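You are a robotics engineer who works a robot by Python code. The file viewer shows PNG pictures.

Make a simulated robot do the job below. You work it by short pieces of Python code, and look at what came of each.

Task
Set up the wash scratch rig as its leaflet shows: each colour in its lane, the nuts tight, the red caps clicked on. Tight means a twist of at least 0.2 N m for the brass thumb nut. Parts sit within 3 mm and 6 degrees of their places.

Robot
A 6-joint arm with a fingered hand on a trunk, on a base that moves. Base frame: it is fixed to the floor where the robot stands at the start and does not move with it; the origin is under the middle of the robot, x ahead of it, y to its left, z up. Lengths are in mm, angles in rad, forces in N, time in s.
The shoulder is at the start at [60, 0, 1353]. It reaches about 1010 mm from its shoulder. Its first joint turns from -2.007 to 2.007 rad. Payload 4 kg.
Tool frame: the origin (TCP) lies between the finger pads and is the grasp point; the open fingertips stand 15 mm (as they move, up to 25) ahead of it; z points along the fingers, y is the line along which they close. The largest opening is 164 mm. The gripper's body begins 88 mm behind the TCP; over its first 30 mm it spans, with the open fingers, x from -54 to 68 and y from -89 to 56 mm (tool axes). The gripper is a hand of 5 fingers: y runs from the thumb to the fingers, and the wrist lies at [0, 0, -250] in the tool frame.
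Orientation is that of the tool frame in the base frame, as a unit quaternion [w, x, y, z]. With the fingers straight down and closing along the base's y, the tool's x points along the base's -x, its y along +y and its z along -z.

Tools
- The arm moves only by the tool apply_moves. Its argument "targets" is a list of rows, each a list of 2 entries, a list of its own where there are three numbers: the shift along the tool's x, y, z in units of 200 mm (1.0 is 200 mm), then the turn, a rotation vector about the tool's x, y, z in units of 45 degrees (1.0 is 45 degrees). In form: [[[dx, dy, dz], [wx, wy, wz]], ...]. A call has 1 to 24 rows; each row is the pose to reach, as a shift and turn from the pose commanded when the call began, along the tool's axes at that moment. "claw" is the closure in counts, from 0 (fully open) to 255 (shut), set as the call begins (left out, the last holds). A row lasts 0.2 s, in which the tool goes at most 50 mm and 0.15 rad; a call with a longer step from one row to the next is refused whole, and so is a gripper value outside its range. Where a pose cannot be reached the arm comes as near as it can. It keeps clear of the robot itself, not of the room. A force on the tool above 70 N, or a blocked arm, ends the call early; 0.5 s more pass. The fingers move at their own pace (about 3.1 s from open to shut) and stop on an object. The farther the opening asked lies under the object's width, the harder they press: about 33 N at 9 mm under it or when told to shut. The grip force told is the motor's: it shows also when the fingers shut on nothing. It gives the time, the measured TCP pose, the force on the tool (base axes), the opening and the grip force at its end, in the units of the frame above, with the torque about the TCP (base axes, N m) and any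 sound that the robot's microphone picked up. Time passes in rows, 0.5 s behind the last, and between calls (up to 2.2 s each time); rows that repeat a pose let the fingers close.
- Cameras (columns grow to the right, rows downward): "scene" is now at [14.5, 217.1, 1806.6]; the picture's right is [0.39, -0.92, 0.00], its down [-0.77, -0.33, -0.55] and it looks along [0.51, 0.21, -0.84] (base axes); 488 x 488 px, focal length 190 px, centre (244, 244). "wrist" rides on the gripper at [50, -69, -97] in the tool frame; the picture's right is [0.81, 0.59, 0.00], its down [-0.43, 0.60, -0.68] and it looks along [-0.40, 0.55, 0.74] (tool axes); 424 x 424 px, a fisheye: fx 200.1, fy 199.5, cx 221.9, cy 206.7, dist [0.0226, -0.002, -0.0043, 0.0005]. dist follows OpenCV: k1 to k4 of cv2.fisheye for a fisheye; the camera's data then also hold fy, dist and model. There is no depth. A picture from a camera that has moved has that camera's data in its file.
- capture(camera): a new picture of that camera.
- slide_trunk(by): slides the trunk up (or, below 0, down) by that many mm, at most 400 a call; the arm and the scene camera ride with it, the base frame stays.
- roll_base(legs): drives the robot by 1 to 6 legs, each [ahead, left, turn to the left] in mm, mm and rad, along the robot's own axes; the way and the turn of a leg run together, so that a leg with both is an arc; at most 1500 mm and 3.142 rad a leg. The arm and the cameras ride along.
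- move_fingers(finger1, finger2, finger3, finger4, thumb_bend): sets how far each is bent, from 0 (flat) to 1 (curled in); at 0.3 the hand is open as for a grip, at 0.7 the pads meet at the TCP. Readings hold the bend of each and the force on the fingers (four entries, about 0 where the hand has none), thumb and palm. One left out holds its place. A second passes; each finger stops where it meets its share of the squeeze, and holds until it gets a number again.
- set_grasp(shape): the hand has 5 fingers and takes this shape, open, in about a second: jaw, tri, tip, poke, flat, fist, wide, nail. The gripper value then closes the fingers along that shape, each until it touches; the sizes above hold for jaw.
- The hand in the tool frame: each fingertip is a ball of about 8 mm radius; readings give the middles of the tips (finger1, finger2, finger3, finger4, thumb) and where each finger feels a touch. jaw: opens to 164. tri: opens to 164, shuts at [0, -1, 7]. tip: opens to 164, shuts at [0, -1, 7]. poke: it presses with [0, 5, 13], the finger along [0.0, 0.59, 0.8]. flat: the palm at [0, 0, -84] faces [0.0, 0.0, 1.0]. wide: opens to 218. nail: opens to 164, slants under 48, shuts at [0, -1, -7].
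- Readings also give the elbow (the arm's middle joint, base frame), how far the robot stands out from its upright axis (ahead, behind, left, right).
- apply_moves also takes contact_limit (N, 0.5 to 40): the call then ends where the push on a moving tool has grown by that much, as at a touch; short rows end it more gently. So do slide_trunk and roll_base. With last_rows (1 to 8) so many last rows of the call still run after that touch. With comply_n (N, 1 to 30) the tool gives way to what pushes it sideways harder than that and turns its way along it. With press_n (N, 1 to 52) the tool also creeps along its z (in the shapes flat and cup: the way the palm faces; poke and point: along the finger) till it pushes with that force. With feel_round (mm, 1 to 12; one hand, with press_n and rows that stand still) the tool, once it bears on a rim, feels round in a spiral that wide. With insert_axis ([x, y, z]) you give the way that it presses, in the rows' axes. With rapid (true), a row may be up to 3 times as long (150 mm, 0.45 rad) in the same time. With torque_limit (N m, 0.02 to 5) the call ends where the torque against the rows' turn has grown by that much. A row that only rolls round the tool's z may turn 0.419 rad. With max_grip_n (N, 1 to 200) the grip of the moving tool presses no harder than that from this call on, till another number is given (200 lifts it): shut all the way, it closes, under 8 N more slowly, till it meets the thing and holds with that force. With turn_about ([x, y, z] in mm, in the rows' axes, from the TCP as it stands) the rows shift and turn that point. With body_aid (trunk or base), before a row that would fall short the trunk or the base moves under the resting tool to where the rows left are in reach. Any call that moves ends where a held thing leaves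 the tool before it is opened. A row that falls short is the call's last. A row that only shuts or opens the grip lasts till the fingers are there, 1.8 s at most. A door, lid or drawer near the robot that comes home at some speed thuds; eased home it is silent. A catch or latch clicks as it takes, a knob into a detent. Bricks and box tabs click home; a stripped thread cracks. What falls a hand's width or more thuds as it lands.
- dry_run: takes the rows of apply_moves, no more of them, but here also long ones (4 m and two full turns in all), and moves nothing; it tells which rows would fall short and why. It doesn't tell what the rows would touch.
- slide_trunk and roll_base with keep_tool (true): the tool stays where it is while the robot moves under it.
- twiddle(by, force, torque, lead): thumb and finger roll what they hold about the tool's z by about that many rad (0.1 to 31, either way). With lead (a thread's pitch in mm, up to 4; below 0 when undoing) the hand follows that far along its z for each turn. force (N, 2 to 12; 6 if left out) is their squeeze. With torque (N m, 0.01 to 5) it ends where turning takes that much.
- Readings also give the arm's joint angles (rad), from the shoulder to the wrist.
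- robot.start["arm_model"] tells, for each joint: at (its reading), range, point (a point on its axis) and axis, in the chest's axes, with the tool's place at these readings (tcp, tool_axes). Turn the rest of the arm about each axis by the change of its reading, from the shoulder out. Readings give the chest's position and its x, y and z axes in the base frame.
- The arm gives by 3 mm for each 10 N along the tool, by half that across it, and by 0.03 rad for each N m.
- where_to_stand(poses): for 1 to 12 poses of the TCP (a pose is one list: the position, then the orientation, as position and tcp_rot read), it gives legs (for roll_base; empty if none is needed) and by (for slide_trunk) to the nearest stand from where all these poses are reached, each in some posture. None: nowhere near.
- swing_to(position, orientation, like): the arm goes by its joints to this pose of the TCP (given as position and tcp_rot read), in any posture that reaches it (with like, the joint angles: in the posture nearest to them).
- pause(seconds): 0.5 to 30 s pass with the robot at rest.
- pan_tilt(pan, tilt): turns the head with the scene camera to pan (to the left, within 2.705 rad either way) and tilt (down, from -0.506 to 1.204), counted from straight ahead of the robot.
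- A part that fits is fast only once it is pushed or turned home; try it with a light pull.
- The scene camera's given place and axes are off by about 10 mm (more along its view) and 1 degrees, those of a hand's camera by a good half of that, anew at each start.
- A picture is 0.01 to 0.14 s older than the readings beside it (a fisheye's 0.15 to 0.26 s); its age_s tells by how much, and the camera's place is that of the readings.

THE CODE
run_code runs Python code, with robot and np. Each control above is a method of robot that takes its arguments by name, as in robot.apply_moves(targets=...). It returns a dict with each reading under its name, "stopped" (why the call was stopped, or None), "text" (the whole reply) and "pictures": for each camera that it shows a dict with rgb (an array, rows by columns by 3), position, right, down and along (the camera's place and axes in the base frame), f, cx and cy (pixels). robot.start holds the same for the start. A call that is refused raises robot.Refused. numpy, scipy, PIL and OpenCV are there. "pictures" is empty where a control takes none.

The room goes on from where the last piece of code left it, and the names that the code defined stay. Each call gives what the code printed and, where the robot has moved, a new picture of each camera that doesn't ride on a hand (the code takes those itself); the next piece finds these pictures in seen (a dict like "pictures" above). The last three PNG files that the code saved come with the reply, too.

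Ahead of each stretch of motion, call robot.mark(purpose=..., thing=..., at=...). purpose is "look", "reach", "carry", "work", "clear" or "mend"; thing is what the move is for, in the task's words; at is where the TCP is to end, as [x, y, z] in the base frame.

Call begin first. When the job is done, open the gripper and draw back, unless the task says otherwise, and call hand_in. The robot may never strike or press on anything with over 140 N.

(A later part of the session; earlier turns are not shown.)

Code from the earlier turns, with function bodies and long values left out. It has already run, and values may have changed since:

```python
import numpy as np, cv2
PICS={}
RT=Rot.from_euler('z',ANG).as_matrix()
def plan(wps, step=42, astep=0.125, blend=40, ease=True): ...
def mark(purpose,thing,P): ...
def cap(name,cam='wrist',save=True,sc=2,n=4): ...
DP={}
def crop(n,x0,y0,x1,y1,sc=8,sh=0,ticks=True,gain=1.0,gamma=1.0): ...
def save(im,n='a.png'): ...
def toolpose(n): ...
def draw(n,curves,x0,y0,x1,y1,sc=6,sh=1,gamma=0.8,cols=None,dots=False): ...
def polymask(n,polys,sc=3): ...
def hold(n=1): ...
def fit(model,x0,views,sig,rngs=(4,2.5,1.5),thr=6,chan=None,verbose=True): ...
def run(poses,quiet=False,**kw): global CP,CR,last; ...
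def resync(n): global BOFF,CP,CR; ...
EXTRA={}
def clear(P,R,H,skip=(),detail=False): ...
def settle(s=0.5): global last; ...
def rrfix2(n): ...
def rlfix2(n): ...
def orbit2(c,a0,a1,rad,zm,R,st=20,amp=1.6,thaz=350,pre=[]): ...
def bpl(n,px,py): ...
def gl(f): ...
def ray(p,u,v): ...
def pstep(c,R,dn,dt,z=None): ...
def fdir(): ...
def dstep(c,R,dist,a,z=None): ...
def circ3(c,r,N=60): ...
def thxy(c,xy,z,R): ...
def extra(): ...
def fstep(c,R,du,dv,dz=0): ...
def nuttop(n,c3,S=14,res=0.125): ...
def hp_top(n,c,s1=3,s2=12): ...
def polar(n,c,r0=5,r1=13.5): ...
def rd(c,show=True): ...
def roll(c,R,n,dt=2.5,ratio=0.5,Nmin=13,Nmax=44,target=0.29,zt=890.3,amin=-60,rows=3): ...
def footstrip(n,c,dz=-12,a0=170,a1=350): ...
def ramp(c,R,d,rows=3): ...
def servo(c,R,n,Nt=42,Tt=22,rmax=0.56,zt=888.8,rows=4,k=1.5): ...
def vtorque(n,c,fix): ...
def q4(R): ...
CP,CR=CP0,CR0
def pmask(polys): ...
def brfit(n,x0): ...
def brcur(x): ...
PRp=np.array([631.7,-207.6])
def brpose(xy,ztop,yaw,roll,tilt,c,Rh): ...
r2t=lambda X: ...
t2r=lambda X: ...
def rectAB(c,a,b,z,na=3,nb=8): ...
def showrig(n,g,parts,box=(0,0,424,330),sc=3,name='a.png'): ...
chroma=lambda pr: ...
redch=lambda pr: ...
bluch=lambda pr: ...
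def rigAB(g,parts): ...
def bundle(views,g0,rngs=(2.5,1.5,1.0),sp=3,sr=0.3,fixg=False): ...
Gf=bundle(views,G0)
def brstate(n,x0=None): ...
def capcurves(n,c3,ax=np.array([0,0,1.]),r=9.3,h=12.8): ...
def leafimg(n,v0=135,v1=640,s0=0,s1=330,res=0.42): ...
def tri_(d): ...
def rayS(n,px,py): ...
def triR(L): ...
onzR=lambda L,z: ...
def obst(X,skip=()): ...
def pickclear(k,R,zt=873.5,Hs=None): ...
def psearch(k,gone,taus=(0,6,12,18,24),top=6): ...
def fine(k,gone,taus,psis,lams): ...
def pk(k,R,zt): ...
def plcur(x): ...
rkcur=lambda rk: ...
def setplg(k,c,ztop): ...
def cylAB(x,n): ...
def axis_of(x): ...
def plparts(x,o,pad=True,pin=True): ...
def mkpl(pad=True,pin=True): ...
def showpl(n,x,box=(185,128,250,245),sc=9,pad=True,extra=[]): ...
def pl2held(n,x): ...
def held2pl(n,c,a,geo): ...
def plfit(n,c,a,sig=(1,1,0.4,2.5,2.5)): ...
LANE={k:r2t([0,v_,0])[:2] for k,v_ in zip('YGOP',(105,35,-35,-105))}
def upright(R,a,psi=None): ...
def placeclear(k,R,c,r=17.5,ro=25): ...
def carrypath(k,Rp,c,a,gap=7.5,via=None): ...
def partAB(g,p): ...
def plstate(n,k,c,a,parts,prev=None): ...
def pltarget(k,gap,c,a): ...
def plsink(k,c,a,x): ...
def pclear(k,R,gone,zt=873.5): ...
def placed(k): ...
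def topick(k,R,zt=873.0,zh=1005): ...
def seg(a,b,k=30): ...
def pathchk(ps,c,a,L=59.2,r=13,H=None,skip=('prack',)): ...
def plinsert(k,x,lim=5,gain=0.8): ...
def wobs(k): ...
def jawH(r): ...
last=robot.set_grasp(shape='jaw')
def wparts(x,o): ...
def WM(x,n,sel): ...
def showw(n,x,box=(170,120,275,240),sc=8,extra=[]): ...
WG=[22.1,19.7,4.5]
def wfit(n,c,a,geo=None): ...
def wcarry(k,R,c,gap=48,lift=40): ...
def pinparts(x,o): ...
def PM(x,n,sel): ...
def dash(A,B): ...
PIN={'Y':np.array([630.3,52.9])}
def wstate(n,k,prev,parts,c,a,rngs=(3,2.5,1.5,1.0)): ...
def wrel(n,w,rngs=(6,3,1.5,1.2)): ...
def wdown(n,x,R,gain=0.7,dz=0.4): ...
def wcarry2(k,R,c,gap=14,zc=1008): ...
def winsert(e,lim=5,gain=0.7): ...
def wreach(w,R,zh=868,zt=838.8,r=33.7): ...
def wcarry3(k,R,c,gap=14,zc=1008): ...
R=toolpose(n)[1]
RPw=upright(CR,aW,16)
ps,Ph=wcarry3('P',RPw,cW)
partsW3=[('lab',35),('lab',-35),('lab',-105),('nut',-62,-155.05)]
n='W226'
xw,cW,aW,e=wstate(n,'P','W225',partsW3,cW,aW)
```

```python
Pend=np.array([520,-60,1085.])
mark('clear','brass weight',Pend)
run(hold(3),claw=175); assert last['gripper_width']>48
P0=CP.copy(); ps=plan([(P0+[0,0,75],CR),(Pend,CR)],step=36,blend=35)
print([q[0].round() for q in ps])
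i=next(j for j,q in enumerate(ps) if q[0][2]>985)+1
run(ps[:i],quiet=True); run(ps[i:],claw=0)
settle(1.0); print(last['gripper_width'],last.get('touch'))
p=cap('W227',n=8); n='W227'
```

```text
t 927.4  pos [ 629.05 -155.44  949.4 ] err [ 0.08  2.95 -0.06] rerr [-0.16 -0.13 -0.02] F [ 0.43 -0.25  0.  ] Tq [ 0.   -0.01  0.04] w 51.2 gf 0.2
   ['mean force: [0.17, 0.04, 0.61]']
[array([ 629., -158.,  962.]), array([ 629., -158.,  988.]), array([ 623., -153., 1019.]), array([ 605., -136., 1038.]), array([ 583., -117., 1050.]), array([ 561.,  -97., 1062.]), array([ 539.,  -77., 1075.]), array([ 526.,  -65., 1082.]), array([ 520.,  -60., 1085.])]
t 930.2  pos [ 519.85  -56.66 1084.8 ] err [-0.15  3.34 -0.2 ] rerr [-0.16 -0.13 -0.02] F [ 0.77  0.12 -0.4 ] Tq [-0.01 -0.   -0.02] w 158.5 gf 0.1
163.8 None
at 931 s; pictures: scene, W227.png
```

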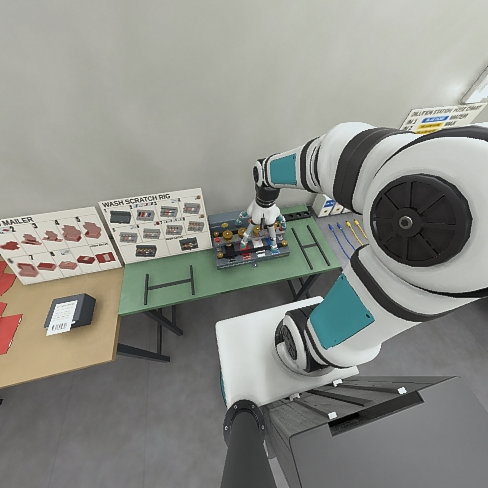

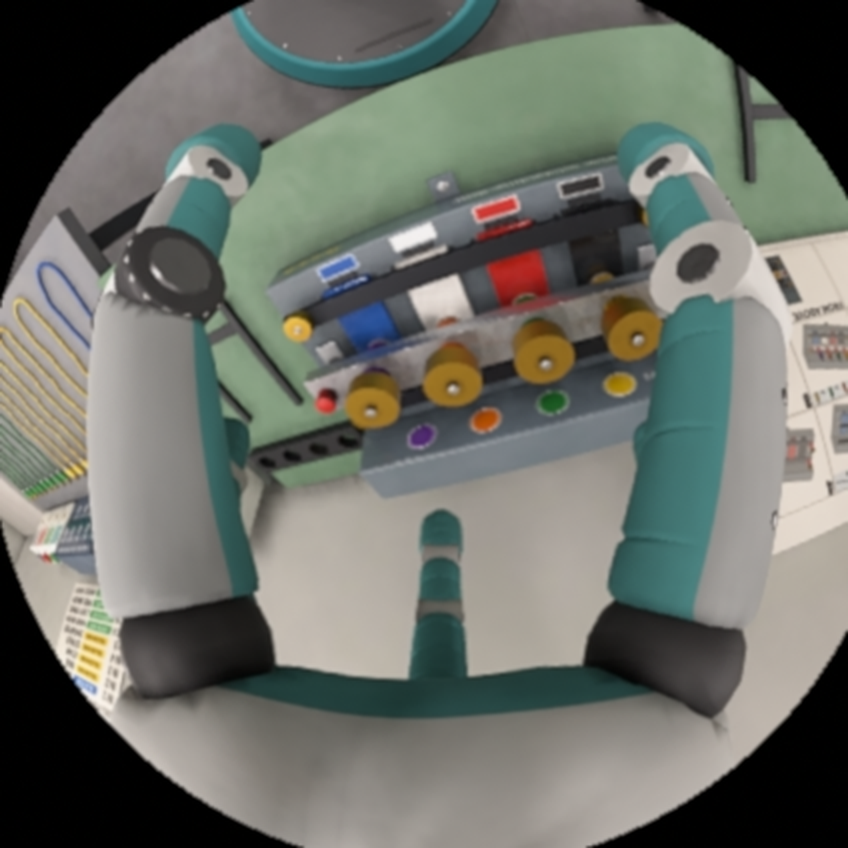

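```python
DP[n]=np.zeros(6); polymask(n,[[(615,120),(700,120),(800,260),(790,640),(610,600),(640,400),(660,330),(650,240)]],sc=2)
bundle({n:[('lab',105),('lab',35),('lab',-35),('lab',-105),('nut',-62,-155.05),('disc',105),('disc',35),('disc',-35),('disc',-105)]},Gf,rngs=(3,2.5,1.5,1.0),fixg=True)
cs=[]
for k in 'YGOP':
    x=fit(WM,np.r_[LANE[k],952,0,0,WG],[n],[2,2,2,3,3,0,0,0],rngs=(2.5,1.5,1.2),verbose=False)
    print(k,'offset',(x[:3]-np.r_[LANE[k],952]).round(1),'tilt',x[3:5].round(1)); cs.append(circ3(np.r_[LANE[k],952],22.1))
cs.append(circ3(np.r_[PRp[:2],928.6],9.5))
save(draw(n,cs,130,70,340,250,sc=5),'a.png')
save(crop('W217',135,240,210,315,10,1,gamma=0.9),'b.png')
print([k for k in PICS if not k.startswith('W')][:30])
```

```text
W227 177 0.13 TCP [ 520.42  -58.31 1086.24] rot [-0.16 -0.04  0.03] dp [ 0.52 -0.85  0.76  0.01  0.03  0.1 ] sd [0.48 0.63 0.51 0.24 0.25 0.12]
Y offset [1.2 0.5 0.6] tilt [-0.1 -0.9]
G offset [-0.2 -0.2  1.2] tilt [-0.6 -0.5]
O offset [-0.1 -0.8  0.4] tilt [-0.4  0.5]
P offset [ 0.4  0.1 -0.8] tilt [-1.2  1.2]
['S0', 'S1', 'S30', 'S31', 'S32', 'S33', 'S34', 'S35', 'S36', 'S40']
at 931 s; pictures: a.png, b.png
```

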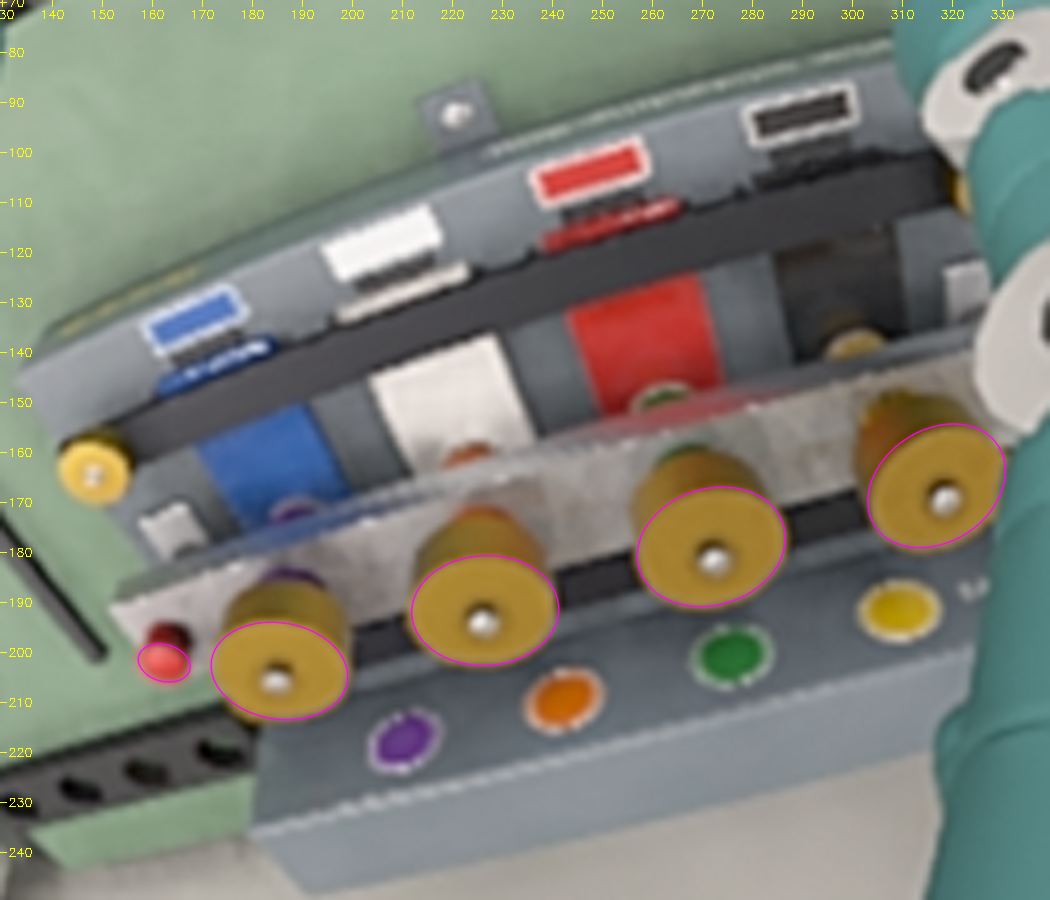

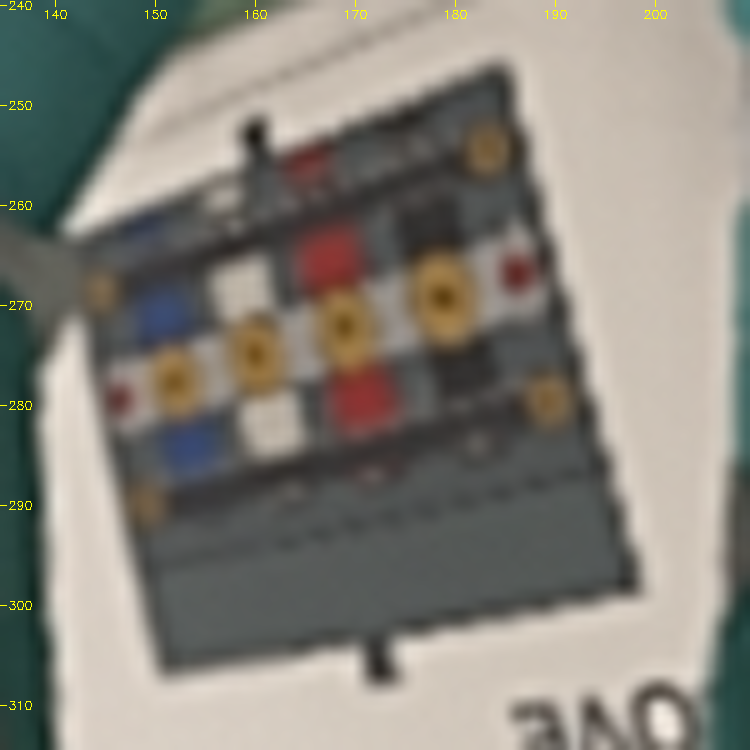

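Request:
hand_in()

```text
Handed in.
```

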